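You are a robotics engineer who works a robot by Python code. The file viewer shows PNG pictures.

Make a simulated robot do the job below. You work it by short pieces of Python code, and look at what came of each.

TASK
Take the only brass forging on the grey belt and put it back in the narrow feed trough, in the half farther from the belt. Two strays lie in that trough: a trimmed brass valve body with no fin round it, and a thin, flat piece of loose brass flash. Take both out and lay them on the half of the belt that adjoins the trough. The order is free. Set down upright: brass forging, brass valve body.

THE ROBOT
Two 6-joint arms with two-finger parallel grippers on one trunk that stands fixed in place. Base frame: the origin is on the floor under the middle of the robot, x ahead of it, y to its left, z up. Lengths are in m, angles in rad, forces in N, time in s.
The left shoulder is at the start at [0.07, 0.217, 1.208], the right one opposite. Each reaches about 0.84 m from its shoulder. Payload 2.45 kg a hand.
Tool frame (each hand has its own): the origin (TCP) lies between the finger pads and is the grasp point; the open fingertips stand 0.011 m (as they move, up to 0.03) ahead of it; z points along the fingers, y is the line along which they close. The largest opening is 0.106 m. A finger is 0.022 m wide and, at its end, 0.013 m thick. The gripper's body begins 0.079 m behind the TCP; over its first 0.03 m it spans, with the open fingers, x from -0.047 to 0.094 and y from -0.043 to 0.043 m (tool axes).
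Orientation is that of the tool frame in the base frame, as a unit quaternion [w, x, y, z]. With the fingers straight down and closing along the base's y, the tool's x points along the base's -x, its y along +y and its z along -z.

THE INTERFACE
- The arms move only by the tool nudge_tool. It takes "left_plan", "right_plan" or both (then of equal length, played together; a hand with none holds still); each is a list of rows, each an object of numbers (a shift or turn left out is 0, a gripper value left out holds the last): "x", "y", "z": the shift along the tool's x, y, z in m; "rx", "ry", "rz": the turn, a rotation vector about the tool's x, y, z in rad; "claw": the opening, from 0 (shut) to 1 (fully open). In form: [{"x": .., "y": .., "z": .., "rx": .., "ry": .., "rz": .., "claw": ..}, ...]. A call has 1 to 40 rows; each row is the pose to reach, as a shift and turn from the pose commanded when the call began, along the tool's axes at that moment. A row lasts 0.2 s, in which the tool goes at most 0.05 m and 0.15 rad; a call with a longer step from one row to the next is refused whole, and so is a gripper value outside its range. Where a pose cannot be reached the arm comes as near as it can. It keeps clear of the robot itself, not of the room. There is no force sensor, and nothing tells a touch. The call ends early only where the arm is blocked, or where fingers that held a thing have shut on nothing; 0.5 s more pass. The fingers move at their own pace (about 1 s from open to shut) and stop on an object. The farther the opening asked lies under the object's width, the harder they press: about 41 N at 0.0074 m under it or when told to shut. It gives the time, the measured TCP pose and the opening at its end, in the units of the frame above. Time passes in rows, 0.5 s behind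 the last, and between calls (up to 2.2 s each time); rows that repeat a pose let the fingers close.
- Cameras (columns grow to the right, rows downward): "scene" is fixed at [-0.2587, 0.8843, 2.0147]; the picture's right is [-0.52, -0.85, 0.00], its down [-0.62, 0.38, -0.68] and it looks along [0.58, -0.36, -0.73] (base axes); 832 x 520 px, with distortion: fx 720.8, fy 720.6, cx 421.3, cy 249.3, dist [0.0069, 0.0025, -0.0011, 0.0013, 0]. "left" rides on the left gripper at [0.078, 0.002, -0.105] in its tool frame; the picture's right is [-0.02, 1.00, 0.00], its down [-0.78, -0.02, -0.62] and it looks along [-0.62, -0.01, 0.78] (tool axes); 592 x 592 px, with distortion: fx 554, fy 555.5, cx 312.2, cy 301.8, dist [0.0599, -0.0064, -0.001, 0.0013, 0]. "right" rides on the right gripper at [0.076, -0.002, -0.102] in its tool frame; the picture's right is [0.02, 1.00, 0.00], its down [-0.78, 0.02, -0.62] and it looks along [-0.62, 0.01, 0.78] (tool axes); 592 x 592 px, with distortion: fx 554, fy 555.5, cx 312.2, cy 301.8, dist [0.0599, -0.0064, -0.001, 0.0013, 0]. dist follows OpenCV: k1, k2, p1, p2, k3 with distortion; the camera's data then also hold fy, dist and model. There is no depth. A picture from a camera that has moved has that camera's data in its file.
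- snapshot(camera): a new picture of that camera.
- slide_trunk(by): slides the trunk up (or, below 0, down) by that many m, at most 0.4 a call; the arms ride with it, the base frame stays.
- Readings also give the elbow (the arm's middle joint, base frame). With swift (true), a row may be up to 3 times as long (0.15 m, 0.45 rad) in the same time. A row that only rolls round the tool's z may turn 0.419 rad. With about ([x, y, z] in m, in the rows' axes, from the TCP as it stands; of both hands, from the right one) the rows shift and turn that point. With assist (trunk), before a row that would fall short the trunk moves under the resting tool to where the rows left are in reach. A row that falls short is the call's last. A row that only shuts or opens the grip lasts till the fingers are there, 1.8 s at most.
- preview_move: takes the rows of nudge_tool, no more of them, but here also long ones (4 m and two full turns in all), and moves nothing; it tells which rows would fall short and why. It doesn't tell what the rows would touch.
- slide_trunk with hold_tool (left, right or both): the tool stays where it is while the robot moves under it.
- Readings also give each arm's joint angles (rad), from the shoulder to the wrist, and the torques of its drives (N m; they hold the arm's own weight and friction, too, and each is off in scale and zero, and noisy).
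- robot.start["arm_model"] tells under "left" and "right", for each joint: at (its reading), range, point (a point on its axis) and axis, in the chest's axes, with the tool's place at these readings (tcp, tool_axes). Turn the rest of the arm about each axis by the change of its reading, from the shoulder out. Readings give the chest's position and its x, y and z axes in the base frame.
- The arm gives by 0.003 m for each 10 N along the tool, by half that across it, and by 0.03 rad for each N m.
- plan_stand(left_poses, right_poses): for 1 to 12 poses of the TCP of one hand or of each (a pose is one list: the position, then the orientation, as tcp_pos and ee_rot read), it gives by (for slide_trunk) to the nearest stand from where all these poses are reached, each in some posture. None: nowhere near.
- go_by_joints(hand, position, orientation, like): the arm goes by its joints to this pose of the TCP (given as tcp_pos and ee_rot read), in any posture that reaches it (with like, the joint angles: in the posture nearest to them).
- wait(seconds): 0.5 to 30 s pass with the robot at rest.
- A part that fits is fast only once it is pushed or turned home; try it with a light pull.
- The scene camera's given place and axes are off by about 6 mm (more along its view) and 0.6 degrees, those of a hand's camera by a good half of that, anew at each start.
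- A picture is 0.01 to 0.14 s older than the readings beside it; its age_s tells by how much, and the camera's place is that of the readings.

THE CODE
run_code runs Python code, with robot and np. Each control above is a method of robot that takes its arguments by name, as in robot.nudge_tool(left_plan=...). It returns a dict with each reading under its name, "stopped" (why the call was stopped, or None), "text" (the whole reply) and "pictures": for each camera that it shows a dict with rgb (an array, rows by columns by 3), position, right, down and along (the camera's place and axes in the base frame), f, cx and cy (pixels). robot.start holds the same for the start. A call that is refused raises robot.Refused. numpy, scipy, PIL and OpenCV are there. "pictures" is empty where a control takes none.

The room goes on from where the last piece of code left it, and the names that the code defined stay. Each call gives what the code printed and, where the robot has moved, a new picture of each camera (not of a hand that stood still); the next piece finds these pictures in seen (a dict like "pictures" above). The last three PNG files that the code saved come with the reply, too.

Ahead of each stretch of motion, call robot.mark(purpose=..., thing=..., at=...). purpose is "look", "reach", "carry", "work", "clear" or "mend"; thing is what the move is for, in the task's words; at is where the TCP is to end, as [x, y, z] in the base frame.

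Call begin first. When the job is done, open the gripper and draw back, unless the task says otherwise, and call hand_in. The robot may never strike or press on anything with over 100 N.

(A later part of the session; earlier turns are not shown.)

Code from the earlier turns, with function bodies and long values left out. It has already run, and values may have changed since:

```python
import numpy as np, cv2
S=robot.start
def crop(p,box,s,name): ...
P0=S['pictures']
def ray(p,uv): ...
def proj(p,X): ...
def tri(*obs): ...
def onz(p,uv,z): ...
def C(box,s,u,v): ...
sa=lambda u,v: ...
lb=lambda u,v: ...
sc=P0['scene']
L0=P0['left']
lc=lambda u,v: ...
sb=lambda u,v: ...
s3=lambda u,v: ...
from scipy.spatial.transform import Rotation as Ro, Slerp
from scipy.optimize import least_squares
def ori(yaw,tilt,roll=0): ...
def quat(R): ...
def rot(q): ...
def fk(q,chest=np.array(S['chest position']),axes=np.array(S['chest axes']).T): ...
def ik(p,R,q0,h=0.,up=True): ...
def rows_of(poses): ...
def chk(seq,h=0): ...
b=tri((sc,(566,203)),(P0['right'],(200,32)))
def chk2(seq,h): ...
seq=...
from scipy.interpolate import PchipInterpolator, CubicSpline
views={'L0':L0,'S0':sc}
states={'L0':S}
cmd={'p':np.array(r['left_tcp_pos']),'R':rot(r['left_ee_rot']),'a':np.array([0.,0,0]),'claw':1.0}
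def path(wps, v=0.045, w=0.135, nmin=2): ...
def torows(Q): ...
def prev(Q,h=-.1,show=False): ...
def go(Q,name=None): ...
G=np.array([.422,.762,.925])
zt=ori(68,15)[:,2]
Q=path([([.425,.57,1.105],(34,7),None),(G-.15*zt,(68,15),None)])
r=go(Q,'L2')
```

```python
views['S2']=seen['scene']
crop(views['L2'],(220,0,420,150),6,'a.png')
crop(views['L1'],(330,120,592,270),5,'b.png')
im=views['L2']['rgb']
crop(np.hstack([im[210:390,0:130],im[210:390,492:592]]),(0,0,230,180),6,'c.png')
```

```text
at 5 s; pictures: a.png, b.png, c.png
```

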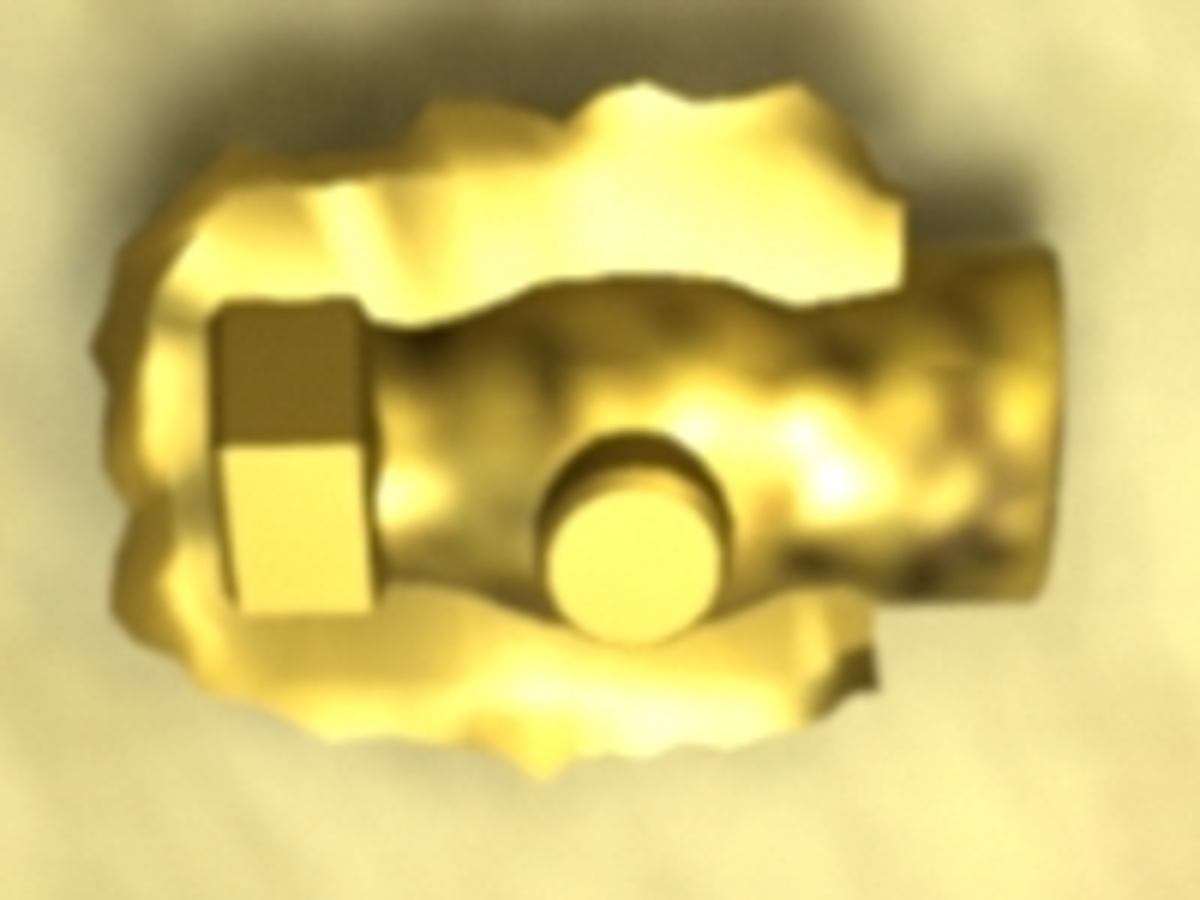

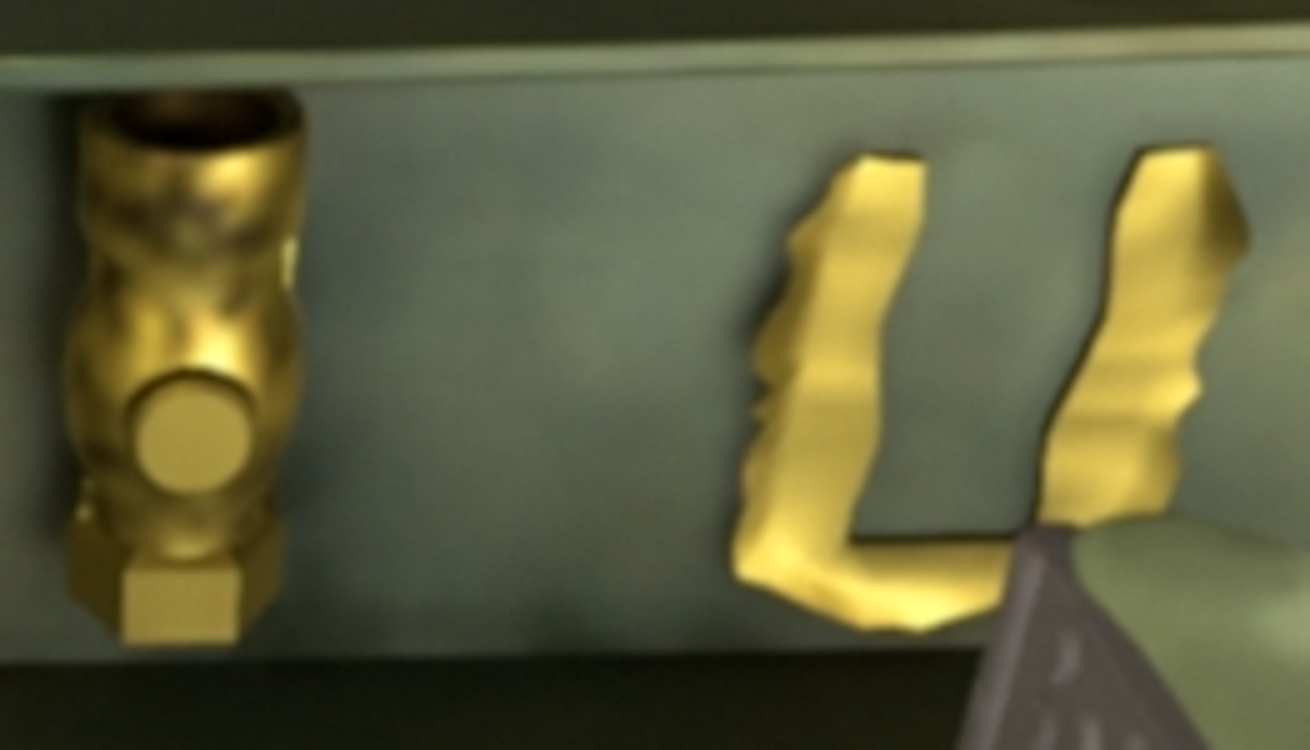

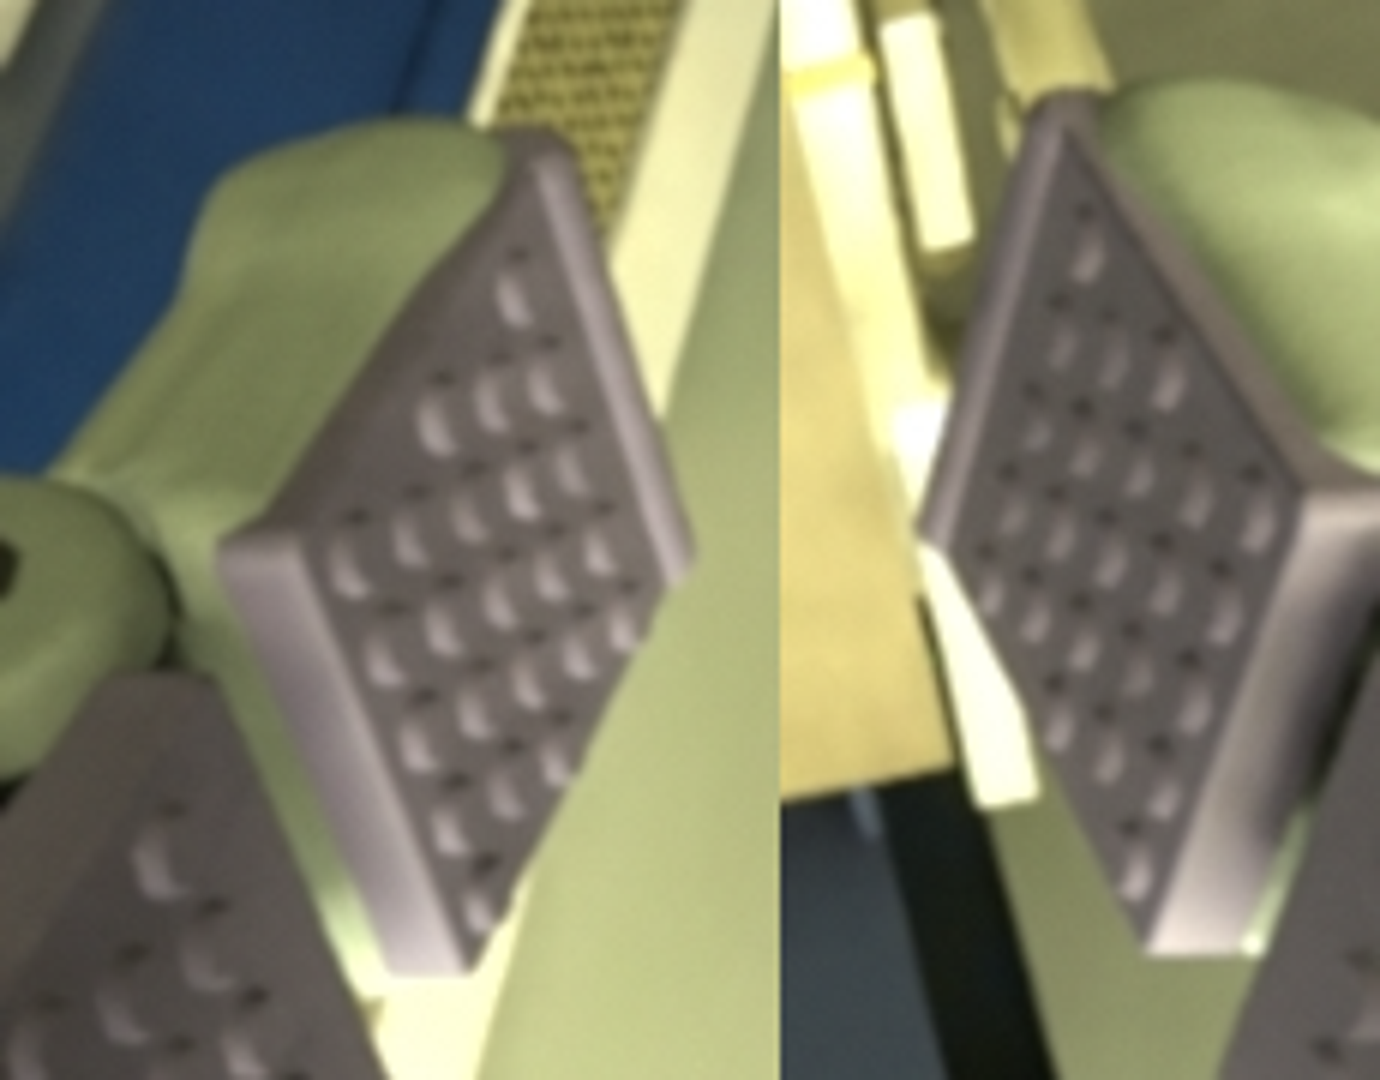

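```python
def mount():
    ps=[];Rs=[]
    for k,st in states.items():
        v=views[k];R=rot(st['left_ee_rot']);ps.append(R.T@(v['position']-st['left_tcp_pos']));Rs.append(R.T@np.stack([v['right'],v['down'],v['along']],1))
    return np.mean(ps,0),Ro.from_matrix(np.array(Rs)).mean().as_matrix()
mp,mR=mount();print(mp,mR)
T=dict(L0);T.update(position=mp,right=mR[:,0],down=mR[:,1],along=mR[:,2]);views['T']=T
def ony(p,uv,y):
    o,d=ray(p,uv);return (o+d*(y-o[1])/d[1]).round(4)
padL=[C((0,210),6,*q) for q in [(563,135),(699,555),(297,545),(472,972)]]
padR=[C((362,210),6,*q) for q in [(1035,97),(915,532),(1300,497),(1148,955)]]
for q in padL: print(ony(T,q,-.053))
for q in padR: print(ony(T,q,.053))
A=lambda u,v:('S0',C((230,270),5,u,v));B=lambda u,v:('L0',C((310,40),5,u,v));D=lambda u,v:('L1',C((330,120),5,u,v));E=lambda u,v:('L2',C((220,0),6,u,v));F=lambda u,v:('S0',C((0,300),3,u,v))
obs={'vboss':[A(991,233),B(239,493),D(193,437)],'vhex':[A(957,194),B(232,647),D(181,604)],
'f_tipin':[B(836,270),D(924,159)],'f_in-':[A(748,316),B(787,608),D(851,541)],'f_out-':[A(778,291),B(695,638),D(738,575)],'f_in+':[A(697,341),B(935,603)],
'f_tip+':[B(1035,259),D(1176,148)],'f_bump':[B(1067,472),D(1199,390)],'f_tip-':[A(826,408),B(808,268),D(893,157)],
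'LED':[('S0',(292,242)),('L0',(517.5,428)),('L1',(555,531))],
'gboss':[A(215,685),E(634,565)],'ghex':[A(217,625),E(299,529)],
'm1':[F(647,244),('L2',(189,212))],'m2':[F(501,313),('L2',(254,290))],'m3':[F(764,489),('L2',(477,115))],'m4':[F(608,569),('L2',(499,223))]}
def adj(v,x):
    R=np.stack([v['right'],v['down'],v['along']],1);w=dict(v);R2=R@Ro.from_rotvec(x[3:6]).as_matrix()
    w.update(position=v['position']+R@x[:3],right=R2[:,0],down=R2[:,1],along=R2[:,2]);return w
def BA(usepad=True,show=True):
    names=list(obs);LV=sorted({k for o in obs.values() for k,_ in o if k[0]=='L'})
    X0=np.concatenate([tri(*[(views[k],uv) for k,uv in obs[n]])[0] for n in names])
    n0=12+6*len(LV)+4
    def cams(x):
        d={k:adj(adj(views[k],x[12+6*i:18+6*i]),x[:6]) for i,k in enumerate(LV)};d['S0']=adj(sc,x[6:12]);d['T']=adj(T,x[:6]);return d
    def f(x):
        c=cams(x);X=x[n0:].reshape(-1,3)
        r=[x[:3]/[.0025,.0025,.004],x[3:6]/.005,x[6:9]/[.005,.005,.008],x[9:12]/.008,(x[12:n0-4].reshape(-1,6)/[.0004,.0004,.0004,.0012,.0012,.0012]).ravel()]
        for n,P in zip(names,X):
            for k,uv in obs[n]: r.append((proj(c[k],P)[0]-uv)/.5)
        w,zt,zb,yy=x[n0-4:n0]
        r.append([(w-.011)/.001,(zt-.011)/.0007,(zb+.011)/.005,(yy-.053)/.0006])
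        if usepad:
            for s,pad in((-1,padL),(1,padR)):
                r.append((proj(c['T'],np.array([[w,s*yy,zt],[-w,s*yy,zt],[w,s*yy,zb],[-w,s*yy,zb]]))-np.array(pad)).ravel()/2.)
        return np.concatenate(r)
    x0=np.r_[np.zeros(n0-4),.011,.011,-.011,.053,X0];s=least_squares(f,x0,x_scale=.001,loss='soft_l1',f_scale=2)
    sd=np.sqrt(np.diag(np.linalg.inv(s.jac.T@s.jac)))
    PT=dict(zip(names,s.x[n0:].reshape(-1,3)));c=cams(s.x)
    print('cost',round(s.cost,1),'hand',s.x[:6].round(4),'scene',s.x[6:12].round(4),'pad',s.x[n0-4:n0].round(4))
    if show:
      for i,n in enumerate(names): print(n,PT[n].round(4),sd[n0+3*i:n0+3*i+3].round(4),[round(float(np.linalg.norm(proj(c[k],PT[n])[0]-uv)),1) for k,uv in obs[n]])
    return s.x,PT,c
xb,PT,CV=BA(False)
xb,PT,CV=BA(True)
```

```text
[ 0.07934717  0.00221354 -0.10537709] [[-0.0210789  -0.78342303 -0.62113125]
 [ 0.99977771 -0.01623436 -0.01345262]
 [ 0.00045542 -0.62127675  0.78359109]]
[ 0.0087 -0.053   0.0126]
[-0.0135 -0.053   0.013 ]
[ 0.0097 -0.053  -0.0157]
[-0.011  -0.053  -0.0155]
[0.0102 0.053  0.0093]
[-0.0118  0.053   0.0097]
[ 0.0111  0.053  -0.0177]
[-0.0095  0.053  -0.0182]
cost 5.0 hand [-0.0003 -0.0016 -0.004  -0.0002  0.0006 -0.0018] scene [ 0.      0.0012 -0.0046 -0.0049  0.0016 -0.0057] pad [ 0.011  0.011 -0.011  0.053]
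vboss [0.4355 0.44   0.9375] [0.0038 0.0018 0.0059] [0.2, 0.2, 0.2]
vhex [0.4607 0.44   0.9335] [0.004  0.0019 0.0059] [0.2, 0.2, 0.2]
f_tipin [0.4163 0.527  0.9102] [0.0038 0.0023 0.0071] [0.2, 0.1]
f_in- [0.4675 0.5282 0.9106] [0.0038 0.0019 0.0058] [0.1, 0.1, 0.1]
f_out- [0.4707 0.5138 0.9132] [0.0038 0.0019 0.0058] [0.3, 0.1, 0.0]
f_in+ [0.4669 0.5506 0.9114] [0.0037 0.002  0.0058] [0.2, 0.1]
f_tip+ [0.4146 0.554  0.9136] [0.0036 0.0024 0.0067] [0.1, 0.1]
f_bump [0.4471 0.5665 0.9109] [0.0039 0.0025 0.0065] [0.1, 0.1]
f_tip- [0.4162 0.5234 0.9096] [0.0034 0.0018 0.0058] [0.2, 0.3, 0.2]
LED [0.6983 0.5926 0.9866] [0.0051 0.0028 0.0053] [0.1, 0.2, 0.1]
gboss [0.4169 0.7657 0.9245] [0.002  0.0029 0.0048] [0.3, 0.1]
ghex [0.4403 0.755  0.9209] [0.0021 0.0029 0.005 ] [0.0, 0.0]
m1 [0.5383 0.8297 0.8918] [0.0028 0.0035 0.0052] [0.5, 0.2]
m2 [0.539  0.9202 0.891 ] [0.0029 0.0039 0.0051] [0.1, 0.0]
m3 [0.3544 0.8305 0.8916] [0.002  0.0031 0.0047] [0.1, 0.0]
m4 [0.3552 0.9205 0.8907] [0.0021 0.0036 0.0046] [0.0, 0.0]
cost 11.2 hand [-0.0007 -0.0009 -0.0007  0.0005  0.0008 -0.0032] scene [-0.001   0.0006 -0.0068 -0.0055  0.001  -0.0054] pad [ 0.0107  0.011  -0.0157  0.0533]
vboss [0.4393 0.4398 0.9324] [0.0021 0.001  0.004 ] [0.2, 0.2, 0.1]
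vhex [0.4646 0.4397 0.9284] [0.0023 0.001  0.004 ] [0.2, 0.1, 0.1]
f_tipin [0.4196 0.5273 0.9051] [0.0025 0.0018 0.0055] [0.1, 0.1]
f_in- [0.4712 0.5287 0.9055] [0.0021 0.0013 0.0036] [0.1, 0.1, 0.1]
f_out- [0.4745 0.5142 0.9081] [0.0022 0.0012 0.0037] [0.3, 0.1, 0.0]
f_in+ [0.4706 0.5512 0.9063] [0.0021 0.0014 0.0037] [0.1, 0.0]
f_tip+ [0.4178 0.5545 0.9087] [0.0023 0.002  0.0051] [0.1, 0.1]
f_bump [0.4504 0.567  0.9061] [0.0026 0.0021 0.0049] [0.1, 0.1]
f_tip- [0.4195 0.5237 0.9044] [0.0018 0.0012 0.0036] [0.3, 0.4, 0.2]
LED [0.7031 0.5935 0.9824] [0.0034 0.0018 0.0032] [0.1, 0.2, 0.2]
gboss [0.4185 0.768  0.9231] [0.0011 0.0021 0.0034] [0.4, 0.1]
ghex [0.4419 0.7573 0.9196] [0.0013 0.002  0.0036] [0.1, 0.0]
m1 [0.5398 0.8321 0.8903] [0.0023 0.0027 0.0037] [0.6, 0.2]
m2 [0.5407 0.9229 0.8891] [0.0022 0.0032 0.0035] [0.2, 0.1]
m3 [0.356  0.833  0.8897] [0.0011 0.0023 0.0031] [0.2, 0.0]
m4 [0.3567 0.9232 0.8886] [0.0013 0.0029 0.003 ] [0.0, 0.0]
at 5 s; pictures: none, as the robot has not moved
```

```python
c=CV['L2'];zf=.907
e=lambda u,v,z=zf:onz(c,C((220,0),6,u,v),z)
a,b=e(100,440),e(1050,420);print('ends',a,b,np.linalg.norm(a-b),(a+b)/2,np.degrees(np.arctan2(*(a-b)[1::-1])))
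a2,b2=e(1052,250),e(1040,598);print('bore face',a2,b2,np.degrees(np.arctan2(*(b2-a2)[1::-1])))
d=PT['ghex']-PT['gboss'];print(np.degrees(np.arctan2(d[1],d[0])))
print('fin',e(645,85),e(545,778))
G=np.array([.4215,.7665,.917]);YW=66
zt=ori(YW,15)[:,2];G[:2]-=zt[:2]*.010
Q=path([(G-.05*zt,(YW,15),.88)])
if prev(Q): r=go(Q,'L3')
```

```text
ends [0.4571 0.7513 0.907 ] [0.3878 0.7792 0.907 ] 0.07470542149000972 [0.42245 0.76525 0.907  ] -21.929587750175365
bore face [0.3839 0.7663 0.907 ] [0.3928 0.7939 0.907 ] 72.12736901704243
-24.67336108787597
fin [0.4074 0.743  0.907 ] [0.4371 0.7936 0.907 ]
5 every row is in reach
stopped None t 7.0 tcp [0.4145, 0.7519, 0.9655] err [-0.0007 -0.0004  0.0002] rot err [ 0.001  -0.0055 -0.    ] grip 0.0945 
 q [-0.358, 1.923, 0.0, 0.937, 1.915, -1.251, 0.595] tq [9.65, 17.71, -0.13, -2.75, -0.23, 0.23, 0.06] chest [0.0029, 0.0029, 1.1064]
at 7 s; pictures: scene, left
```

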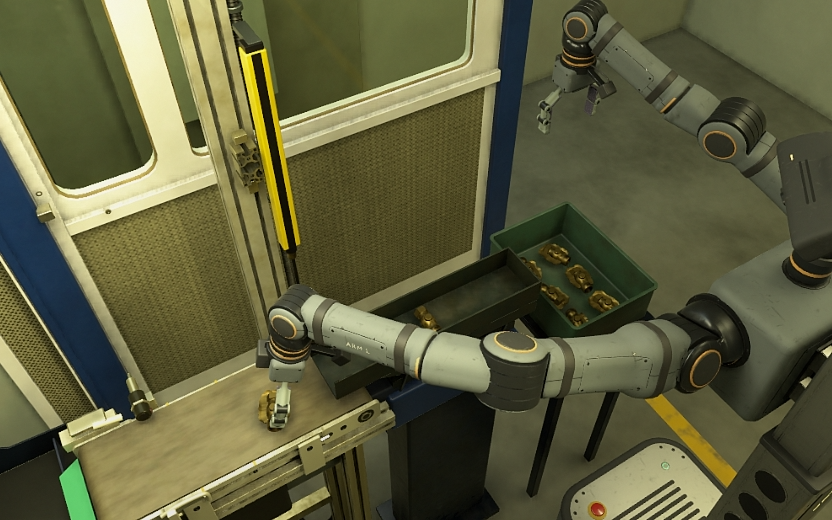

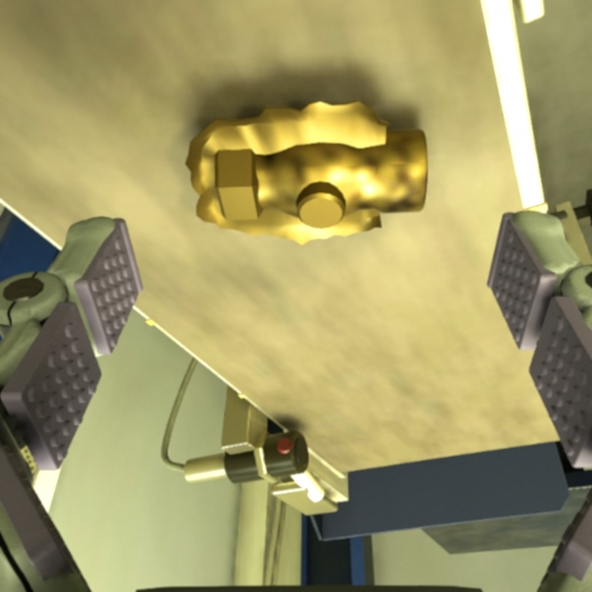

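```python
views['S3']=seen['scene']
crop(views['L3'],(170,85,450,260),5,'a.png')
im=views['L3']['rgb']
crop(np.hstack([im[200:380,40:170],im[200:380,472:572]]),(0,0,230,180),6,'c.png')
crop(np.hstack([views['L2']['rgb'][200:470,160:360],im[290:560,140:370]]),(0,0,430,270),3,'b.png')
```

```text
at 7 s; pictures: a.png, c.png, b.png
```

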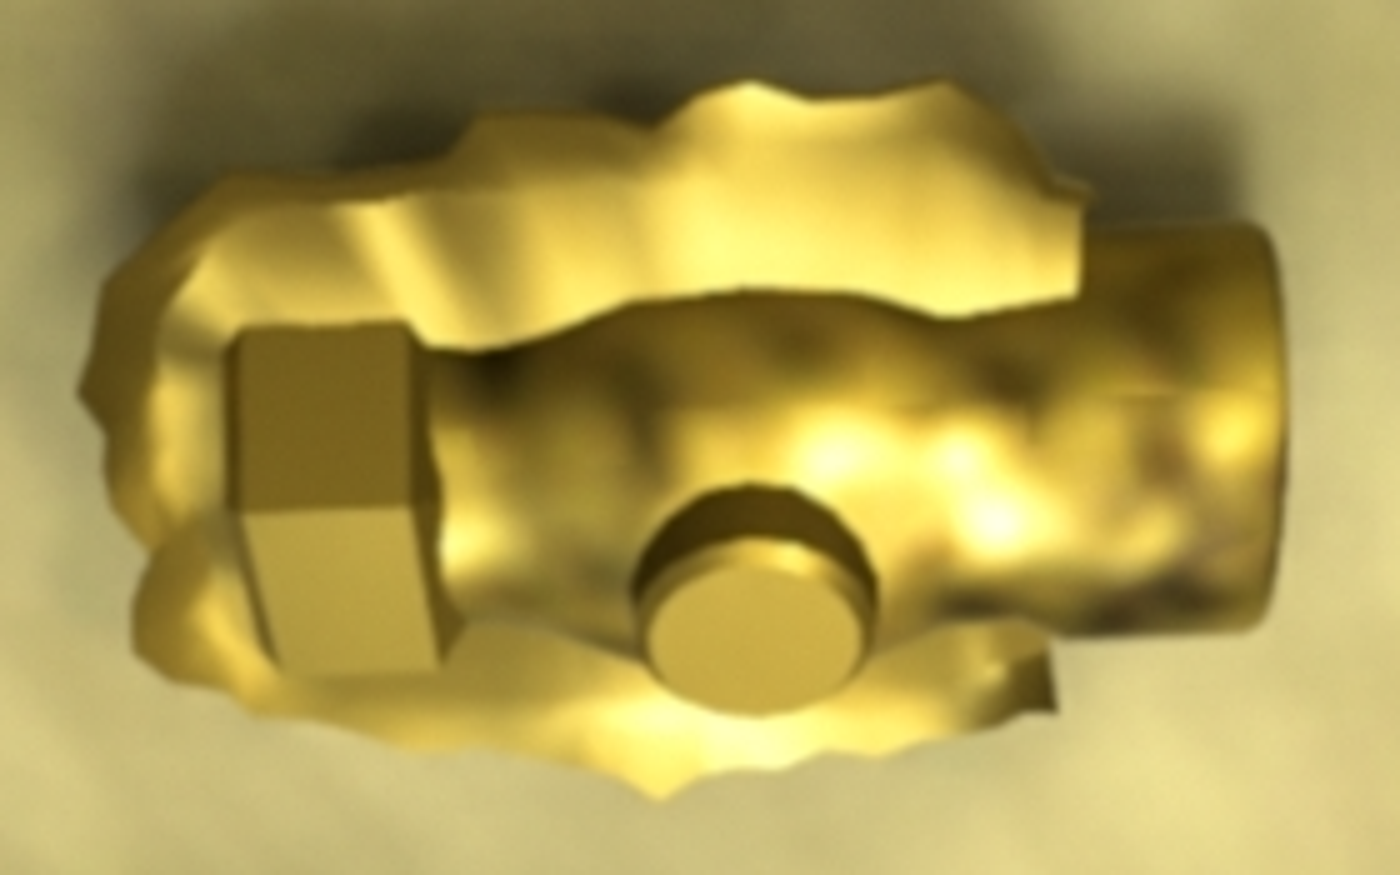

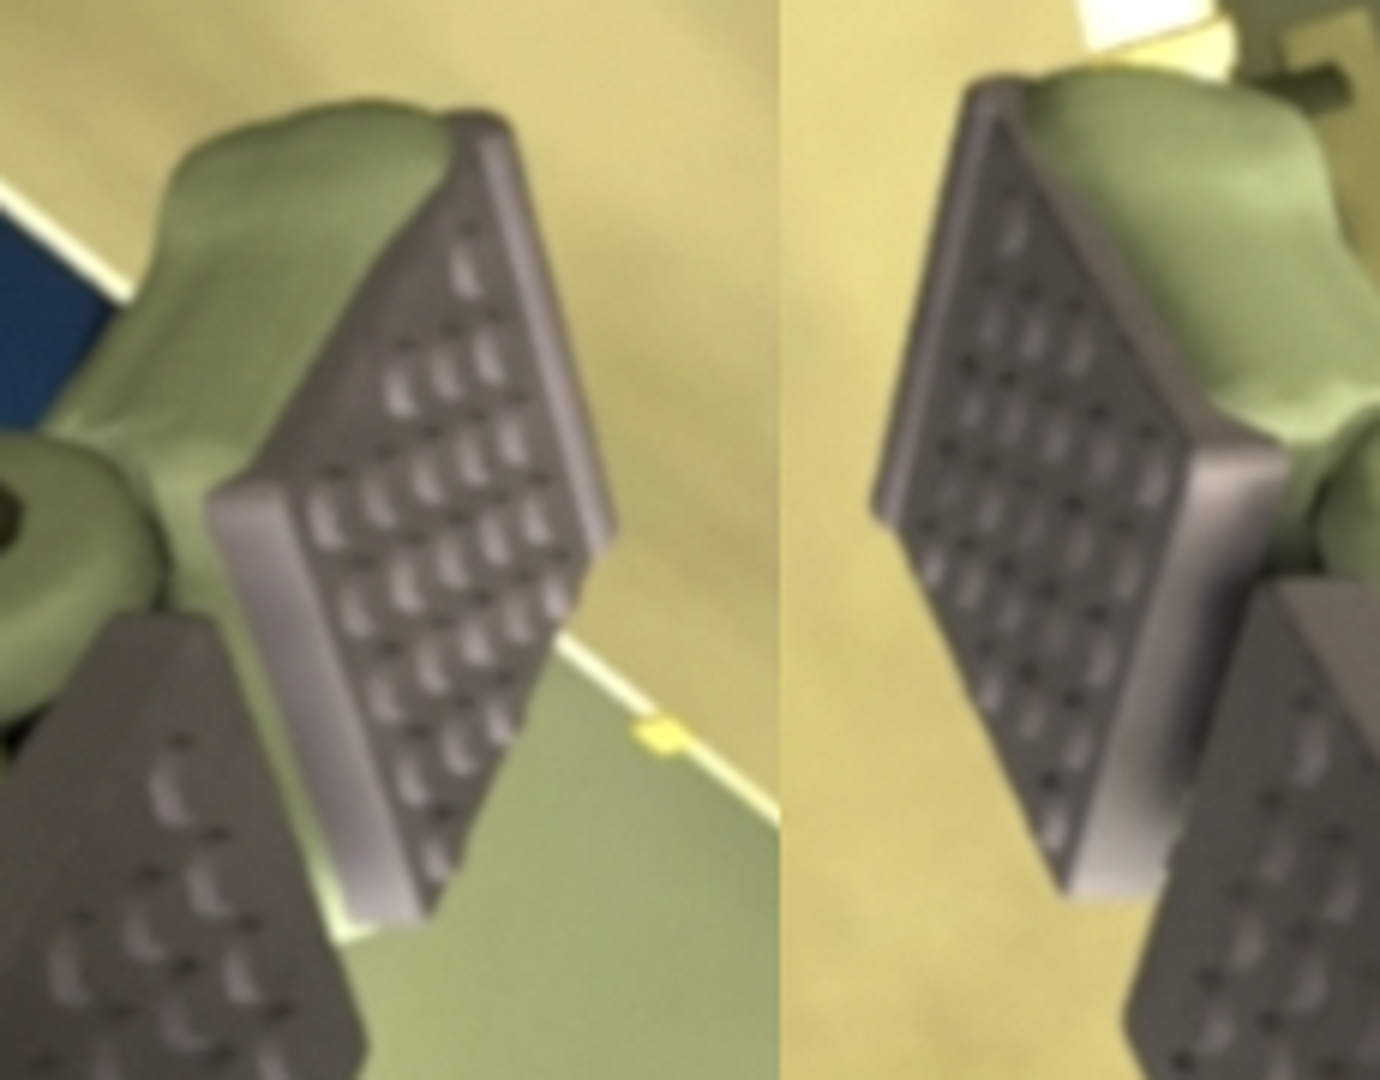

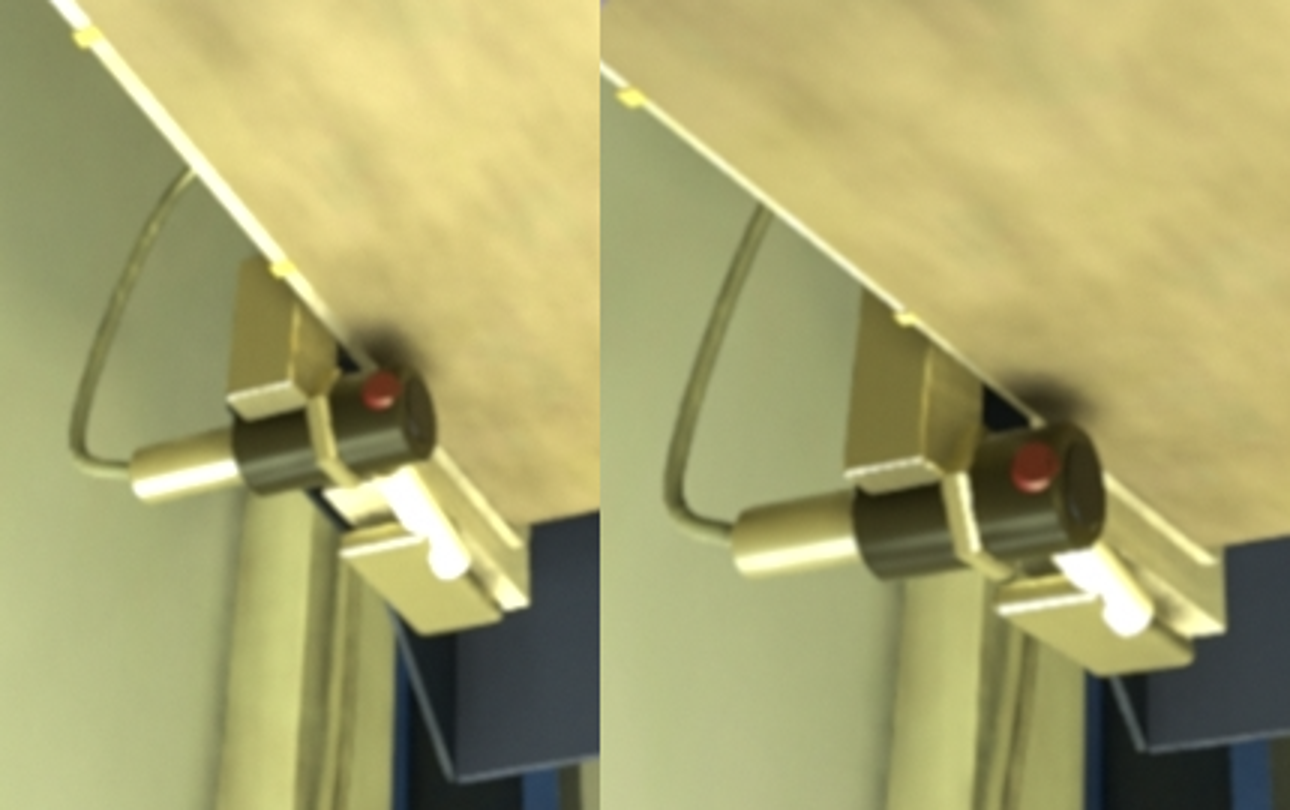

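```python
H=lambda u,v:('L3',C((170,85),5,u,v));I2=lambda u,v:('L2',C((160,200),3,u,v));I3=lambda u,v:('L3',C((-60,290),3,u,v))
obs['gboss'].append(H(756,640));obs['ghex'].append(H(345,594))
obs.update(h1=[E(223,446),H(245,513)],h2=[E(360,443),H(411,507)],h3=[E(372,610),H(439,666)],h4=[E(243,613),H(282,674)],
 fin1=[E(91,347),H(78,392)],fin2=[E(645,81),H(752,81)],fin3=[E(799,81),H(942,80)],fin4=[E(543,781),H(661,801)],fin5=[E(879,690),H(1058,712)],fin6=[E(902,286),H(1078,295)],fin7=[E(133,508),H(152,552)],
 red=[I2(380,390),I3(1035,467)],cor=[I2(453,779),I3(1145,749)],blk=[I2(228,400),I3(846,474)])
obs['m1']=[F(647,244),I2(87,37),I3(630,97)];obs['m2']=[F(501,313),I2(282,269),I3(905,319)]
xb,PT,CV=BA(True)
p3L=[C((40,200),6,*q) for q in [(510,115),(620,528),(285,488),(430,918)]];p3R=[C((342,200),6,*q) for q in [(968,82),(870,505),(1193,450),(1068,900)]]
for q in p3L: print(ony(CV['T'],q,-.0475))
for q in p3R: print(ony(CV['T'],q,.0475))
def sweep(k1,k2,box,zs,excl=None,sig=(1.5,10)):
    xs=np.arange(box[0],box[1],.0007);ys=np.arange(box[2],box[3],.0007);X,Y=np.meshgrid(xs,ys);out=[]
    for z in zs:
        ims=[]
        for k in(k1,k2):
            uv=proj(CV[k],np.c_[X.ravel(),Y.ravel(),np.full(X.size,z)]).astype(np.float32).reshape(*X.shape,2)
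            g=np.log(cv2.remap(views[k]['rgb'].astype(np.float32).mean(2),uv[...,0],uv[...,1],cv2.INTER_LINEAR)+5)
            ims.append((cv2.GaussianBlur(g,(0,0),sig[0])-cv2.GaussianBlur(g,(0,0),sig[1])).ravel())
        out.append(np.corrcoef(*ims)[0,1])
    i=np.argmax(out);return round(zs[i],4),round(out[i],3)
for bx in[(.38,.45,.83,.9),(.46,.52,.8,.88),(.475,.525,.73,.8)]: print('belt',sweep('L2','L3',bx,np.arange(.88,.905,.0005)))
```

```text
cost 17.5 hand [-0.0008 -0.0011 -0.0007 -0.0009  0.0009 -0.0032] scene [-0.0002  0.0008 -0.0103 -0.0052  0.0001 -0.0049] pad [ 0.0107  0.011  -0.0156  0.0533]
vboss [0.4401 0.4399 0.9314] [0.002  0.0009 0.0037] [0.2, 0.2, 0.1]
vhex [0.4655 0.4399 0.9275] [0.0022 0.0009 0.0037] [0.1, 0.1, 0.1]
f_tipin [0.4204 0.5278 0.9039] [0.0024 0.0017 0.0053] [0.1, 0.1]
f_in- [0.4722 0.5291 0.9045] [0.002  0.0011 0.0034] [0.1, 0.1, 0.1]
f_out- [0.4754 0.5145 0.907 ] [0.0021 0.0011 0.0034] [0.3, 0.1, 0.0]
f_in+ [0.4716 0.5517 0.9053] [0.002  0.0011 0.0034] [0.1, 0.0]
f_tip+ [0.4185 0.555  0.9076] [0.0022 0.0019 0.005 ] [0.2, 0.1]
f_bump [0.4513 0.5675 0.9051] [0.0025 0.002  0.0048] [0.1, 0.1]
f_tip- [0.4203 0.5241 0.9033] [0.0017 0.001  0.0034] [0.3, 0.4, 0.2]
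LED [0.7046 0.5941 0.982 ] [0.003  0.0015 0.0028] [0.1, 0.2, 0.2]
gboss [0.4189 0.7689 0.9226] [0.0008 0.0015 0.0019] [0.4, 0.2, 0.1]
ghex [0.4426 0.7586 0.918 ] [0.0009 0.0015 0.0019] [0.2, 0.3, 0.2]
m1 [0.5423 0.8339 0.8879] [0.0016 0.0019 0.0021] [0.5, 0.9, 0.6]
m2 [0.5428 0.9247 0.8873] [0.0016 0.0023 0.0021] [0.1, 0.6, 0.4]
m3 [0.3563 0.8343 0.8887] [0.0008 0.0018 0.0021] [0.1, 0.0]
m4 [0.3571 0.9249 0.8877] [0.001  0.0022 0.002 ] [0.0, 0.0]
h1 [0.445  0.7507 0.9174] [0.001  0.0016 0.0021] [0.4, 0.3]
h2 [0.4353 0.7542 0.9179] [0.001  0.0016 0.0021] [0.1, 0.1]
h3 [0.4412 0.768  0.9163] [0.001  0.0016 0.002 ] [0.2, 0.1]
h4 [0.4506 0.7639 0.9169] [0.001  0.0016 0.002 ] [0.2, 0.1]
fin1 [0.4529 0.7432 0.9107] [0.0011 0.0015 0.0021] [0.1, 0.1]
fin2 [0.4076 0.7433 0.9068] [0.0009 0.0018 0.0027] [0.1, 0.1]
fin3 [0.3975 0.7469 0.9084] [0.0008 0.0018 0.0027] [0.4, 0.3]
fin4 [0.4371 0.7927 0.9094] [0.001  0.0018 0.0021] [0.0, 0.0]
fin5 [0.4073 0.7946 0.9109] [0.0008 0.0019 0.0021] [0.1, 0.1]
fin6 [0.3954 0.7646 0.9075] [0.0008 0.0018 0.0024] [0.2, 0.1]
fin7 [0.4567 0.7564 0.91  ] [0.0011 0.0016 0.0021] [0.3, 0.2]
red [0.5267 0.9535 0.9116] [0.0018 0.0031 0.0023] [0.3, 0.3]
cor [0.6497 1.2851 0.8822] [0.0045 0.0088 0.0039] [0.1, 0.1]
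blk [0.5678 0.9451 0.9091] [0.0021 0.0031 0.0023] [0.0, 0.0]
[ 0.0101 -0.0475  0.0182]
[-0.0117 -0.0475  0.0183]
[ 0.0116 -0.0475 -0.0102]
[-0.0092 -0.0475 -0.0102]
[0.0103 0.0475 0.0176]
[-0.0116  0.0475  0.0179]
[ 0.0118  0.0475 -0.0105]
[-0.009   0.0475 -0.0111]
belt (np.float64(0.8985), np.float64(0.493))
belt (np.float64(0.8915), np.float64(0.93))
belt (np.float64(0.891), np.float64(0.225))
at 7 s; pictures: none, as the robot has not moved
```

```python
ZB=.8915
zt=ori(68,15)[:,2];G=np.array([.4228,.7668,.907])-.0169*zt;print(G)
robot.mark(purpose='reach',thing='brass forging',at=G.tolist())
Q=path([(G,(68,15),.88)]);q=Q[-1].copy();q[6]=.55;Q=np.vstack([Q,q])
if prev(Q): r=go(Q,'L4')
```

```text
[0.42116146 0.76274446 0.92332415]
4 every row is in reach
stopped None t 13.0 tcp [0.4219, 0.7603, 0.9253] err [ 0.0007 -0.0024  0.002 ] rot err [ 0.0002 -0.0041  0.0004] grip 0.0747 
 q [-0.595, 1.969, 0.0, 0.852, 2.105, -1.127, 0.564] tq [8.91, 14.76, -0.39, -3.75, -0.09, -0.03, -0.07] chest [0.0029, 0.0026, 1.1064]
at 13 s; pictures: scene, left
```

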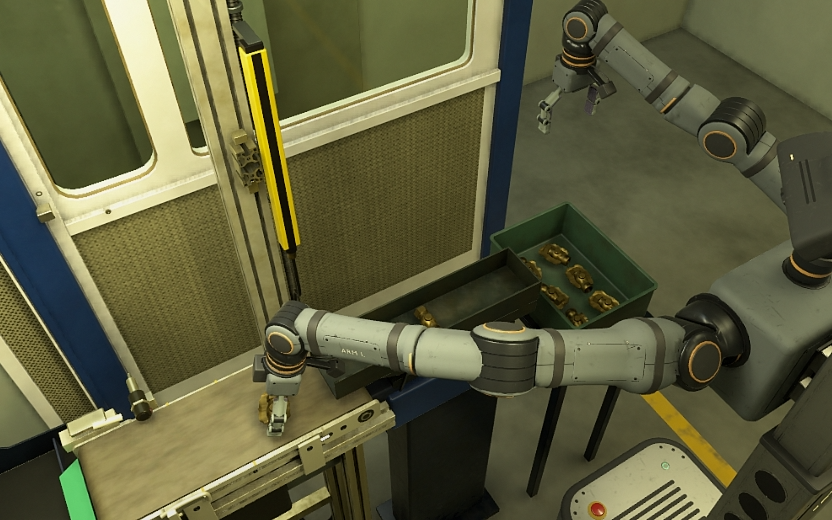

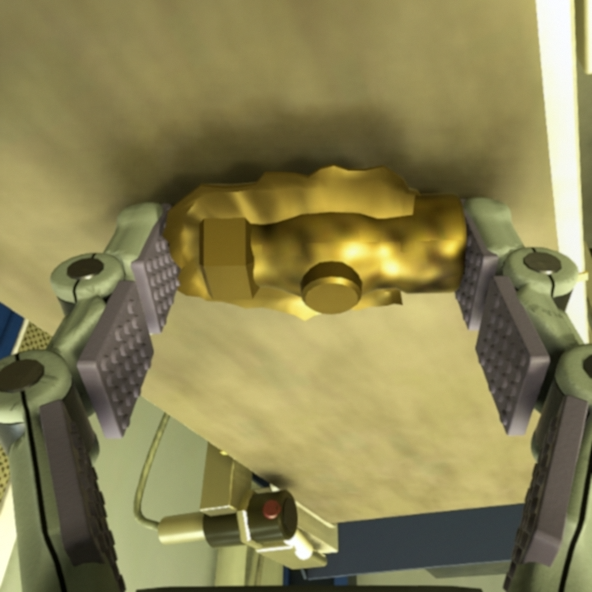

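```python
obs['red'].append(('L4',(271,508.5)))
xb,PT,CV=BA(True,False)
for bx in[(.425,.48,.29,.40),(.425,.48,.46,.505)]: print('floor',sweep('L0','L1',bx,np.arange(.885,.925,.001),sig=(3,14)))
zf=.902
print('far floor edge',[onz(CV['L0'],C((0,0),2.5,*q),zf) for q in[(216,470),(1470,448)]],[onz(CV['L1'],q,zf) for q in[(110,255),(500,250)]],[onz(CV['S0'],C((230,270),5,*q),zf) for q in[(410,434),(1195,70),(537,645)]])
for z in (0.952,.957,.962):
    print(z,'far top',[onz(CV['L0'],C((0,0),2.5,*q),z) for q in[(165,552),(1470,535)]],[onz(CV['L1'],q,z) for q in[(130,304),(500,299)]],[onz(CV['S0'],C((230,270),5,*q),z) for q in[(390,350),(1140,5)]])
    print(z,'near top',[onz(CV['L0'],C((0,0),2.5,*q),z) for q in[(30,183),(1470,157)]],[onz(CV['L1'],q,z) for q in[(10,138),(580,128)]],[onz(CV['S0'],C((230,270),5,*q),z) for q in[(527,565),(1195,240)]])
PF=np.array([.436,.33,.9358])
Q=path([([.424,.752,.985],(66,15),None),([.45,.66,1.03],(50,15),None),([.465,.55,1.04],(30,15),None),([.46,.43,1.035],(10,15),None),([.438,.338,1.01],(0,15),None),(PF+[0,0,.03],(0,15),None)],v=.04)
prev(Q,show=True)
print(ik(PF,ori(0,15),S['left_joint angles'],-.1))
```

```text
cost 18.2 hand [-0.0008 -0.0012 -0.0007 -0.0017  0.0009 -0.0034] scene [-0.0005  0.0009 -0.009  -0.0051  0.0004 -0.0046] pad [ 0.0107  0.011  -0.0156  0.0533]
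floor (np.float64(0.905), np.float64(0.988))
floor (np.float64(0.898), np.float64(0.98))
far floor edge [array([0.4905, 0.2203, 0.902 ]), array([0.4917, 0.6283, 0.902 ])] [array([0.4903, 0.2673, 0.902 ]), array([0.4914, 0.5335, 0.902 ])] [array([0.4918, 0.662 , 0.902 ]), array([0.4874, 0.3136, 0.902 ]), array([0.3871, 0.6622, 0.902 ])]
0.952 far top [array([0.4921, 0.2204, 0.952 ]), array([0.4946, 0.6105, 0.952 ])] [array([0.4938, 0.2931, 0.952 ]), array([0.4941, 0.5211, 0.952 ])] [array([0.4948, 0.6626, 0.952 ]), array([0.4928, 0.3391, 0.952 ])]
0.952 near top [array([0.3869, 0.2194, 0.952 ]), array([0.3882, 0.5789, 0.952 ])] [array([0.3883, 0.2583, 0.952 ]), array([0.3886, 0.539 , 0.952 ])] [array([0.388, 0.661, 0.952]), array([0.3853, 0.3854, 0.952 ])]
0.957 far top [array([0.4892, 0.223 , 0.957 ]), array([0.4917, 0.6078, 0.957 ])] [array([0.4898, 0.2953, 0.957 ]), array([0.4902, 0.519 , 0.957 ])] [array([0.4913, 0.6636, 0.957 ]), array([0.4892, 0.3417, 0.957 ])]
0.957 near top [array([0.3855, 0.222 , 0.957 ]), array([0.3867, 0.5766, 0.957 ])] [array([0.3863, 0.2611, 0.957 ]), array([0.3866, 0.5366, 0.957 ])] [array([0.3849, 0.6621, 0.957 ]), array([0.3823, 0.3877, 0.957 ])]
0.962 far top [array([0.4863, 0.2256, 0.962 ]), array([0.4888, 0.6051, 0.962 ])] [array([0.4859, 0.2975, 0.962 ]), array([0.4862, 0.517 , 0.962 ])] [array([0.4877, 0.6647, 0.962 ]), array([0.4857, 0.3443, 0.962 ])]
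0.962 near top [array([0.384 , 0.2245, 0.962 ]), array([0.3853, 0.5744, 0.962 ])] [array([0.3843, 0.2639, 0.962 ]), array([0.3846, 0.5343, 0.962 ])] [array([0.3819, 0.6631, 0.962 ]), array([0.3793, 0.3901, 0.962 ])]
[ 0.421  0.762  0.939 67.882 15.     0.     0.55 ] [-0.65  2.01  0.    0.79  2.18 -1.15  0.52] 0.0
[ 0.423  0.757  0.969 66.962 15.     0.     0.55 ] [-0.57  2.02  0.    0.8   2.14 -1.21  0.52] 0.0
[ 0.428  0.738  1.001 63.485 15.     0.     0.55 ] [-0.43  2.03  0.    0.89  2.05 -1.27  0.53] 0.0
[ 0.439  0.705  1.018 57.777 15.     0.     0.55 ] [-0.28  2.01  0.    1.04  1.95 -1.31  0.55] 0.0
[ 0.448  0.669  1.028 51.533 15.     0.     0.55 ] [-0.17  2.    0.    1.18  1.89 -1.35  0.56] 0.0
[ 0.456  0.631  1.034 44.775 15.     0.     0.55 ] [-0.08  1.98  0.    1.31  1.85 -1.37  0.56] 0.0
[ 0.462  0.593  1.038 37.773 15.     0.     0.55 ] [-0.02  1.97  0.    1.43  1.84 -1.38  0.54] 0.0
[ 0.465  0.555  1.04  30.828 15.     0.     0.55 ] [ 0.03  1.97  0.    1.55  1.84 -1.38  0.53] 0.0
[ 0.465  0.516  1.04  23.972 15.     0.     0.55 ] [ 0.08  1.96  0.    1.66  1.84 -1.39  0.51] 0.0
[ 0.463  0.477  1.038 17.207 15.     0.     0.55 ] [ 0.1   1.98  0.    1.76  1.86 -1.36  0.49] 0.0
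[ 0.461  0.439  1.036 11.203 15.     0.     0.55 ] [ 0.1   2.03  0.    1.86  1.92 -1.3   0.47] 0.0
[ 0.455  0.401  1.032  6.386 15.     0.     0.55 ] [ 0.09  2.1   0.    1.95  1.98 -1.23  0.47] 0.0
[ 0.446  0.364  1.024  2.24  15.     0.     0.55 ] [ 0.08  2.16  0.    2.05  2.02 -1.15  0.48] 0.0
[ 0.437  0.335  1.004  0.    15.     0.     0.55 ] [ 0.05  2.21  0.    2.15  2.02 -1.06  0.52] 0.0
[ 0.436  0.331  0.979  0.    15.     0.     0.55 ] [ 0.01  2.17  0.    2.18  1.93 -1.03  0.59] 0.0
[ 0.436  0.33   0.966  0.    15.     0.     0.55 ] [-0.02  2.14  0.    2.19  1.88 -1.02  0.62] 0.0
16 every row is in reach
(array([-0.08211853,  2.07448468,  0.        ,  2.21070913,  1.76616799, -0.99829236,  0.67143143]), np.float64(3.030126095087393e-08))
at 15 s; pictures: scene
```

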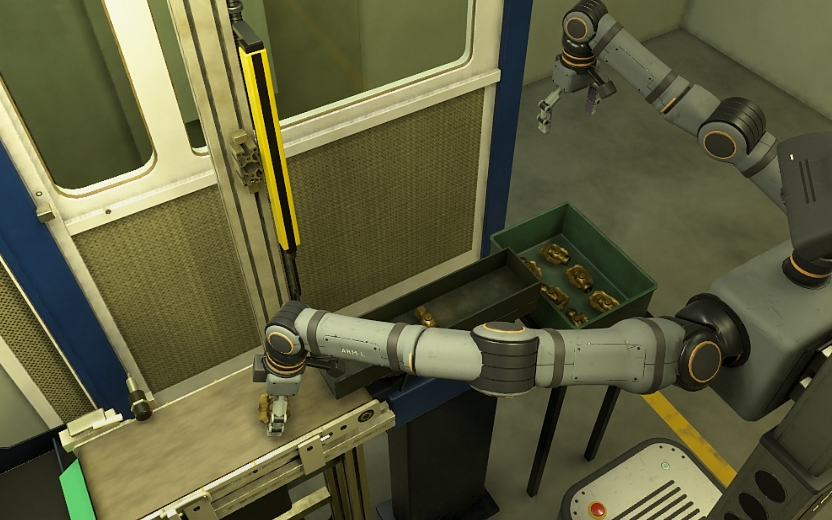

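```python
robot.mark(purpose='carry',thing='brass forging',at=PF.tolist())
r=go(Q,'L5')
```

```text
stopped None t 19.2 tcp [0.4342, 0.3274, 0.9668] err [-0.0018 -0.0026  0.001 ] rot err [0.002  0.0032 0.0003] grip 0.0747 
 q [0.009, 2.124, 0.0, 2.215, 1.869, -1.042, 0.635] tq [9.11, 9.71, -0.15, -3.52, -0.29, 0.45, -0.09] chest [0.0029, 0.0022, 1.108]
at 19 s; pictures: scene, left
```

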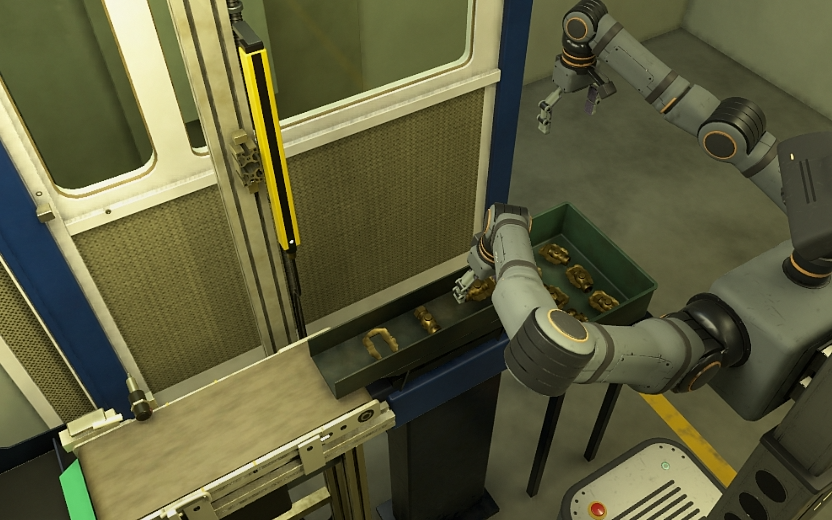

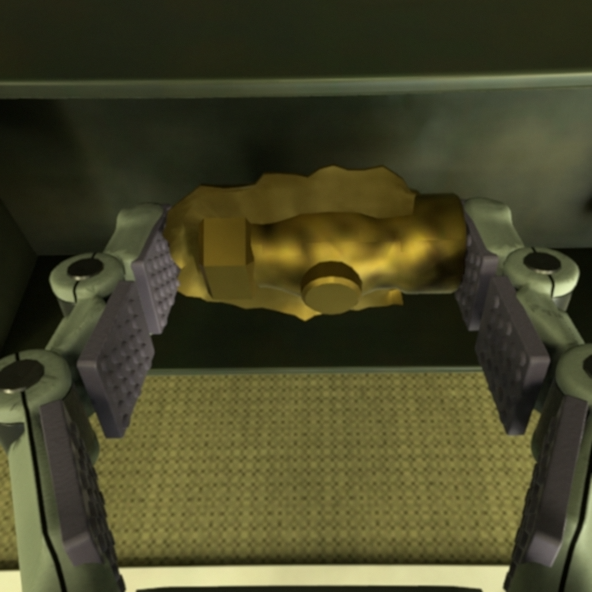

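```python
def gam(im,g=.5): return (255*(im/255.)**g).astype(np.uint8)
crop(np.hstack([gam(views['L5']['rgb'])[220:290,0:70],gam(views['L0']['rgb'])[150:220,50:120]]),(0,0,140,70),8,'a.png')
obs['tcorner']=[('L0',C((0,0),2.5,216,470)),('L5',(37.5,255.5))]
xb,PT,CV=BA(True,False);print({k:PT[k].round(4) for k in('tcorner','vboss','vhex','f_in-','gboss','ghex')})
for z in(.898,.902,.906):
    print(z,onz(CV['L5'],(575,248),z),onz(CV['L5'],(60,255),z),onz(CV['L1'],(110,255),z),onz(CV['L1'],(300,253),z),onz(CV['L0'],C((0,0),2.5,216,470),z))
print(sweep('L1','L5',(.425,.445,.27,.40),np.arange(.885,.925,.001),sig=(3,14)))
```

```text
cost 18.2 hand [-0.0008 -0.0012 -0.0007 -0.0017  0.0009 -0.0034] scene [-0.0005  0.0009 -0.009  -0.0051  0.0004 -0.0046] pad [ 0.0107  0.011  -0.0156  0.0533]
{'tcorner': array([0.4891, 0.2216, 0.9048]), 'vboss': array([0.4401, 0.4398, 0.9317]), 'vhex': array([0.4655, 0.4398, 0.9278]), 'f_in-': array([0.4721, 0.5289, 0.9049]), 'gboss': array([0.4189, 0.7685, 0.9234]), 'ghex': array([0.4425, 0.7583, 0.9188])}
0.898 [0.4974 0.4306 0.898 ] [0.4965 0.2254 0.898 ] [0.493  0.2655 0.898 ] [0.4935 0.3974 0.898 ] [0.4925 0.2185 0.898 ]
0.902 [0.4929 0.4278 0.902 ] [0.492  0.2281 0.902 ] [0.4903 0.2673 0.902 ] [0.4908 0.3976 0.902 ] [0.4905 0.2203 0.902 ]
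0.906 [0.4884 0.4251 0.906 ] [0.4876 0.2309 0.906 ] [0.4877 0.2691 0.906 ] [0.4882 0.3978 0.906 ] [0.4885 0.2222 0.906 ]
(np.float64(0.905), np.float64(0.462))
at 19 s; pictures: a.png
```

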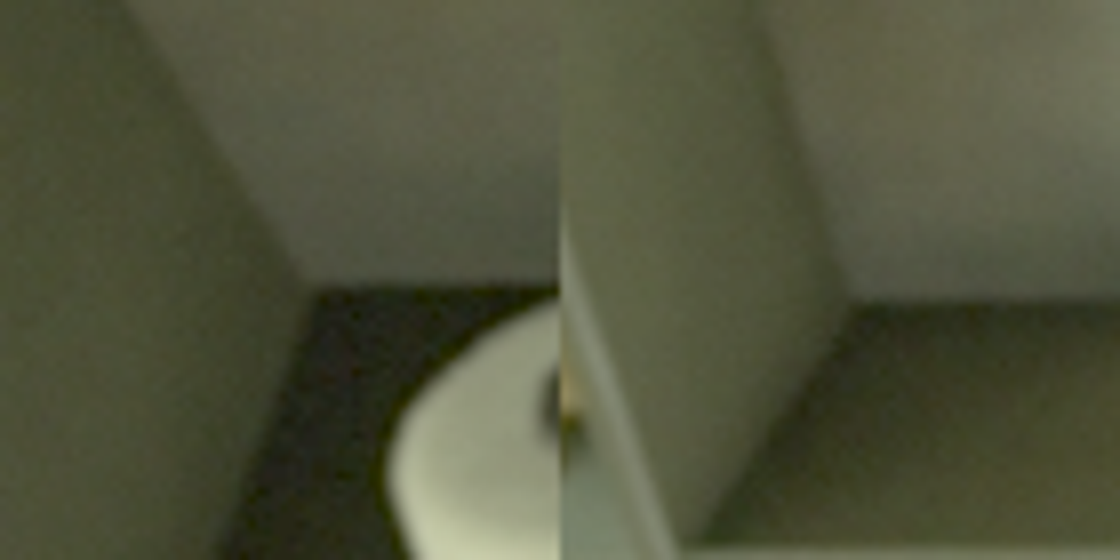

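```python
PF=np.array([.436,.33,.9365])
robot.mark(purpose='carry',thing='brass forging',at=PF.tolist())
Q=path([(PF,(0,15),None)],v=.02)
if prev(Q): r=go(Q,'L6')
```

```text
4 every row is in reach
stopped None t 20.8 tcp [0.435, 0.3284, 0.9363] err [-0.001  -0.0016 -0.0002] rot err [0.002  0.0032 0.0003] grip 0.0747 
 q [-0.054, 2.051, 0.0, 2.229, 1.752, -1.031, 0.688] tq [9.34, 9.45, 0.16, -2.4, -0.36, 0.28, 0.0] chest [0.0032, 0.0025, 1.108]
at 21 s; pictures: scene, left
```

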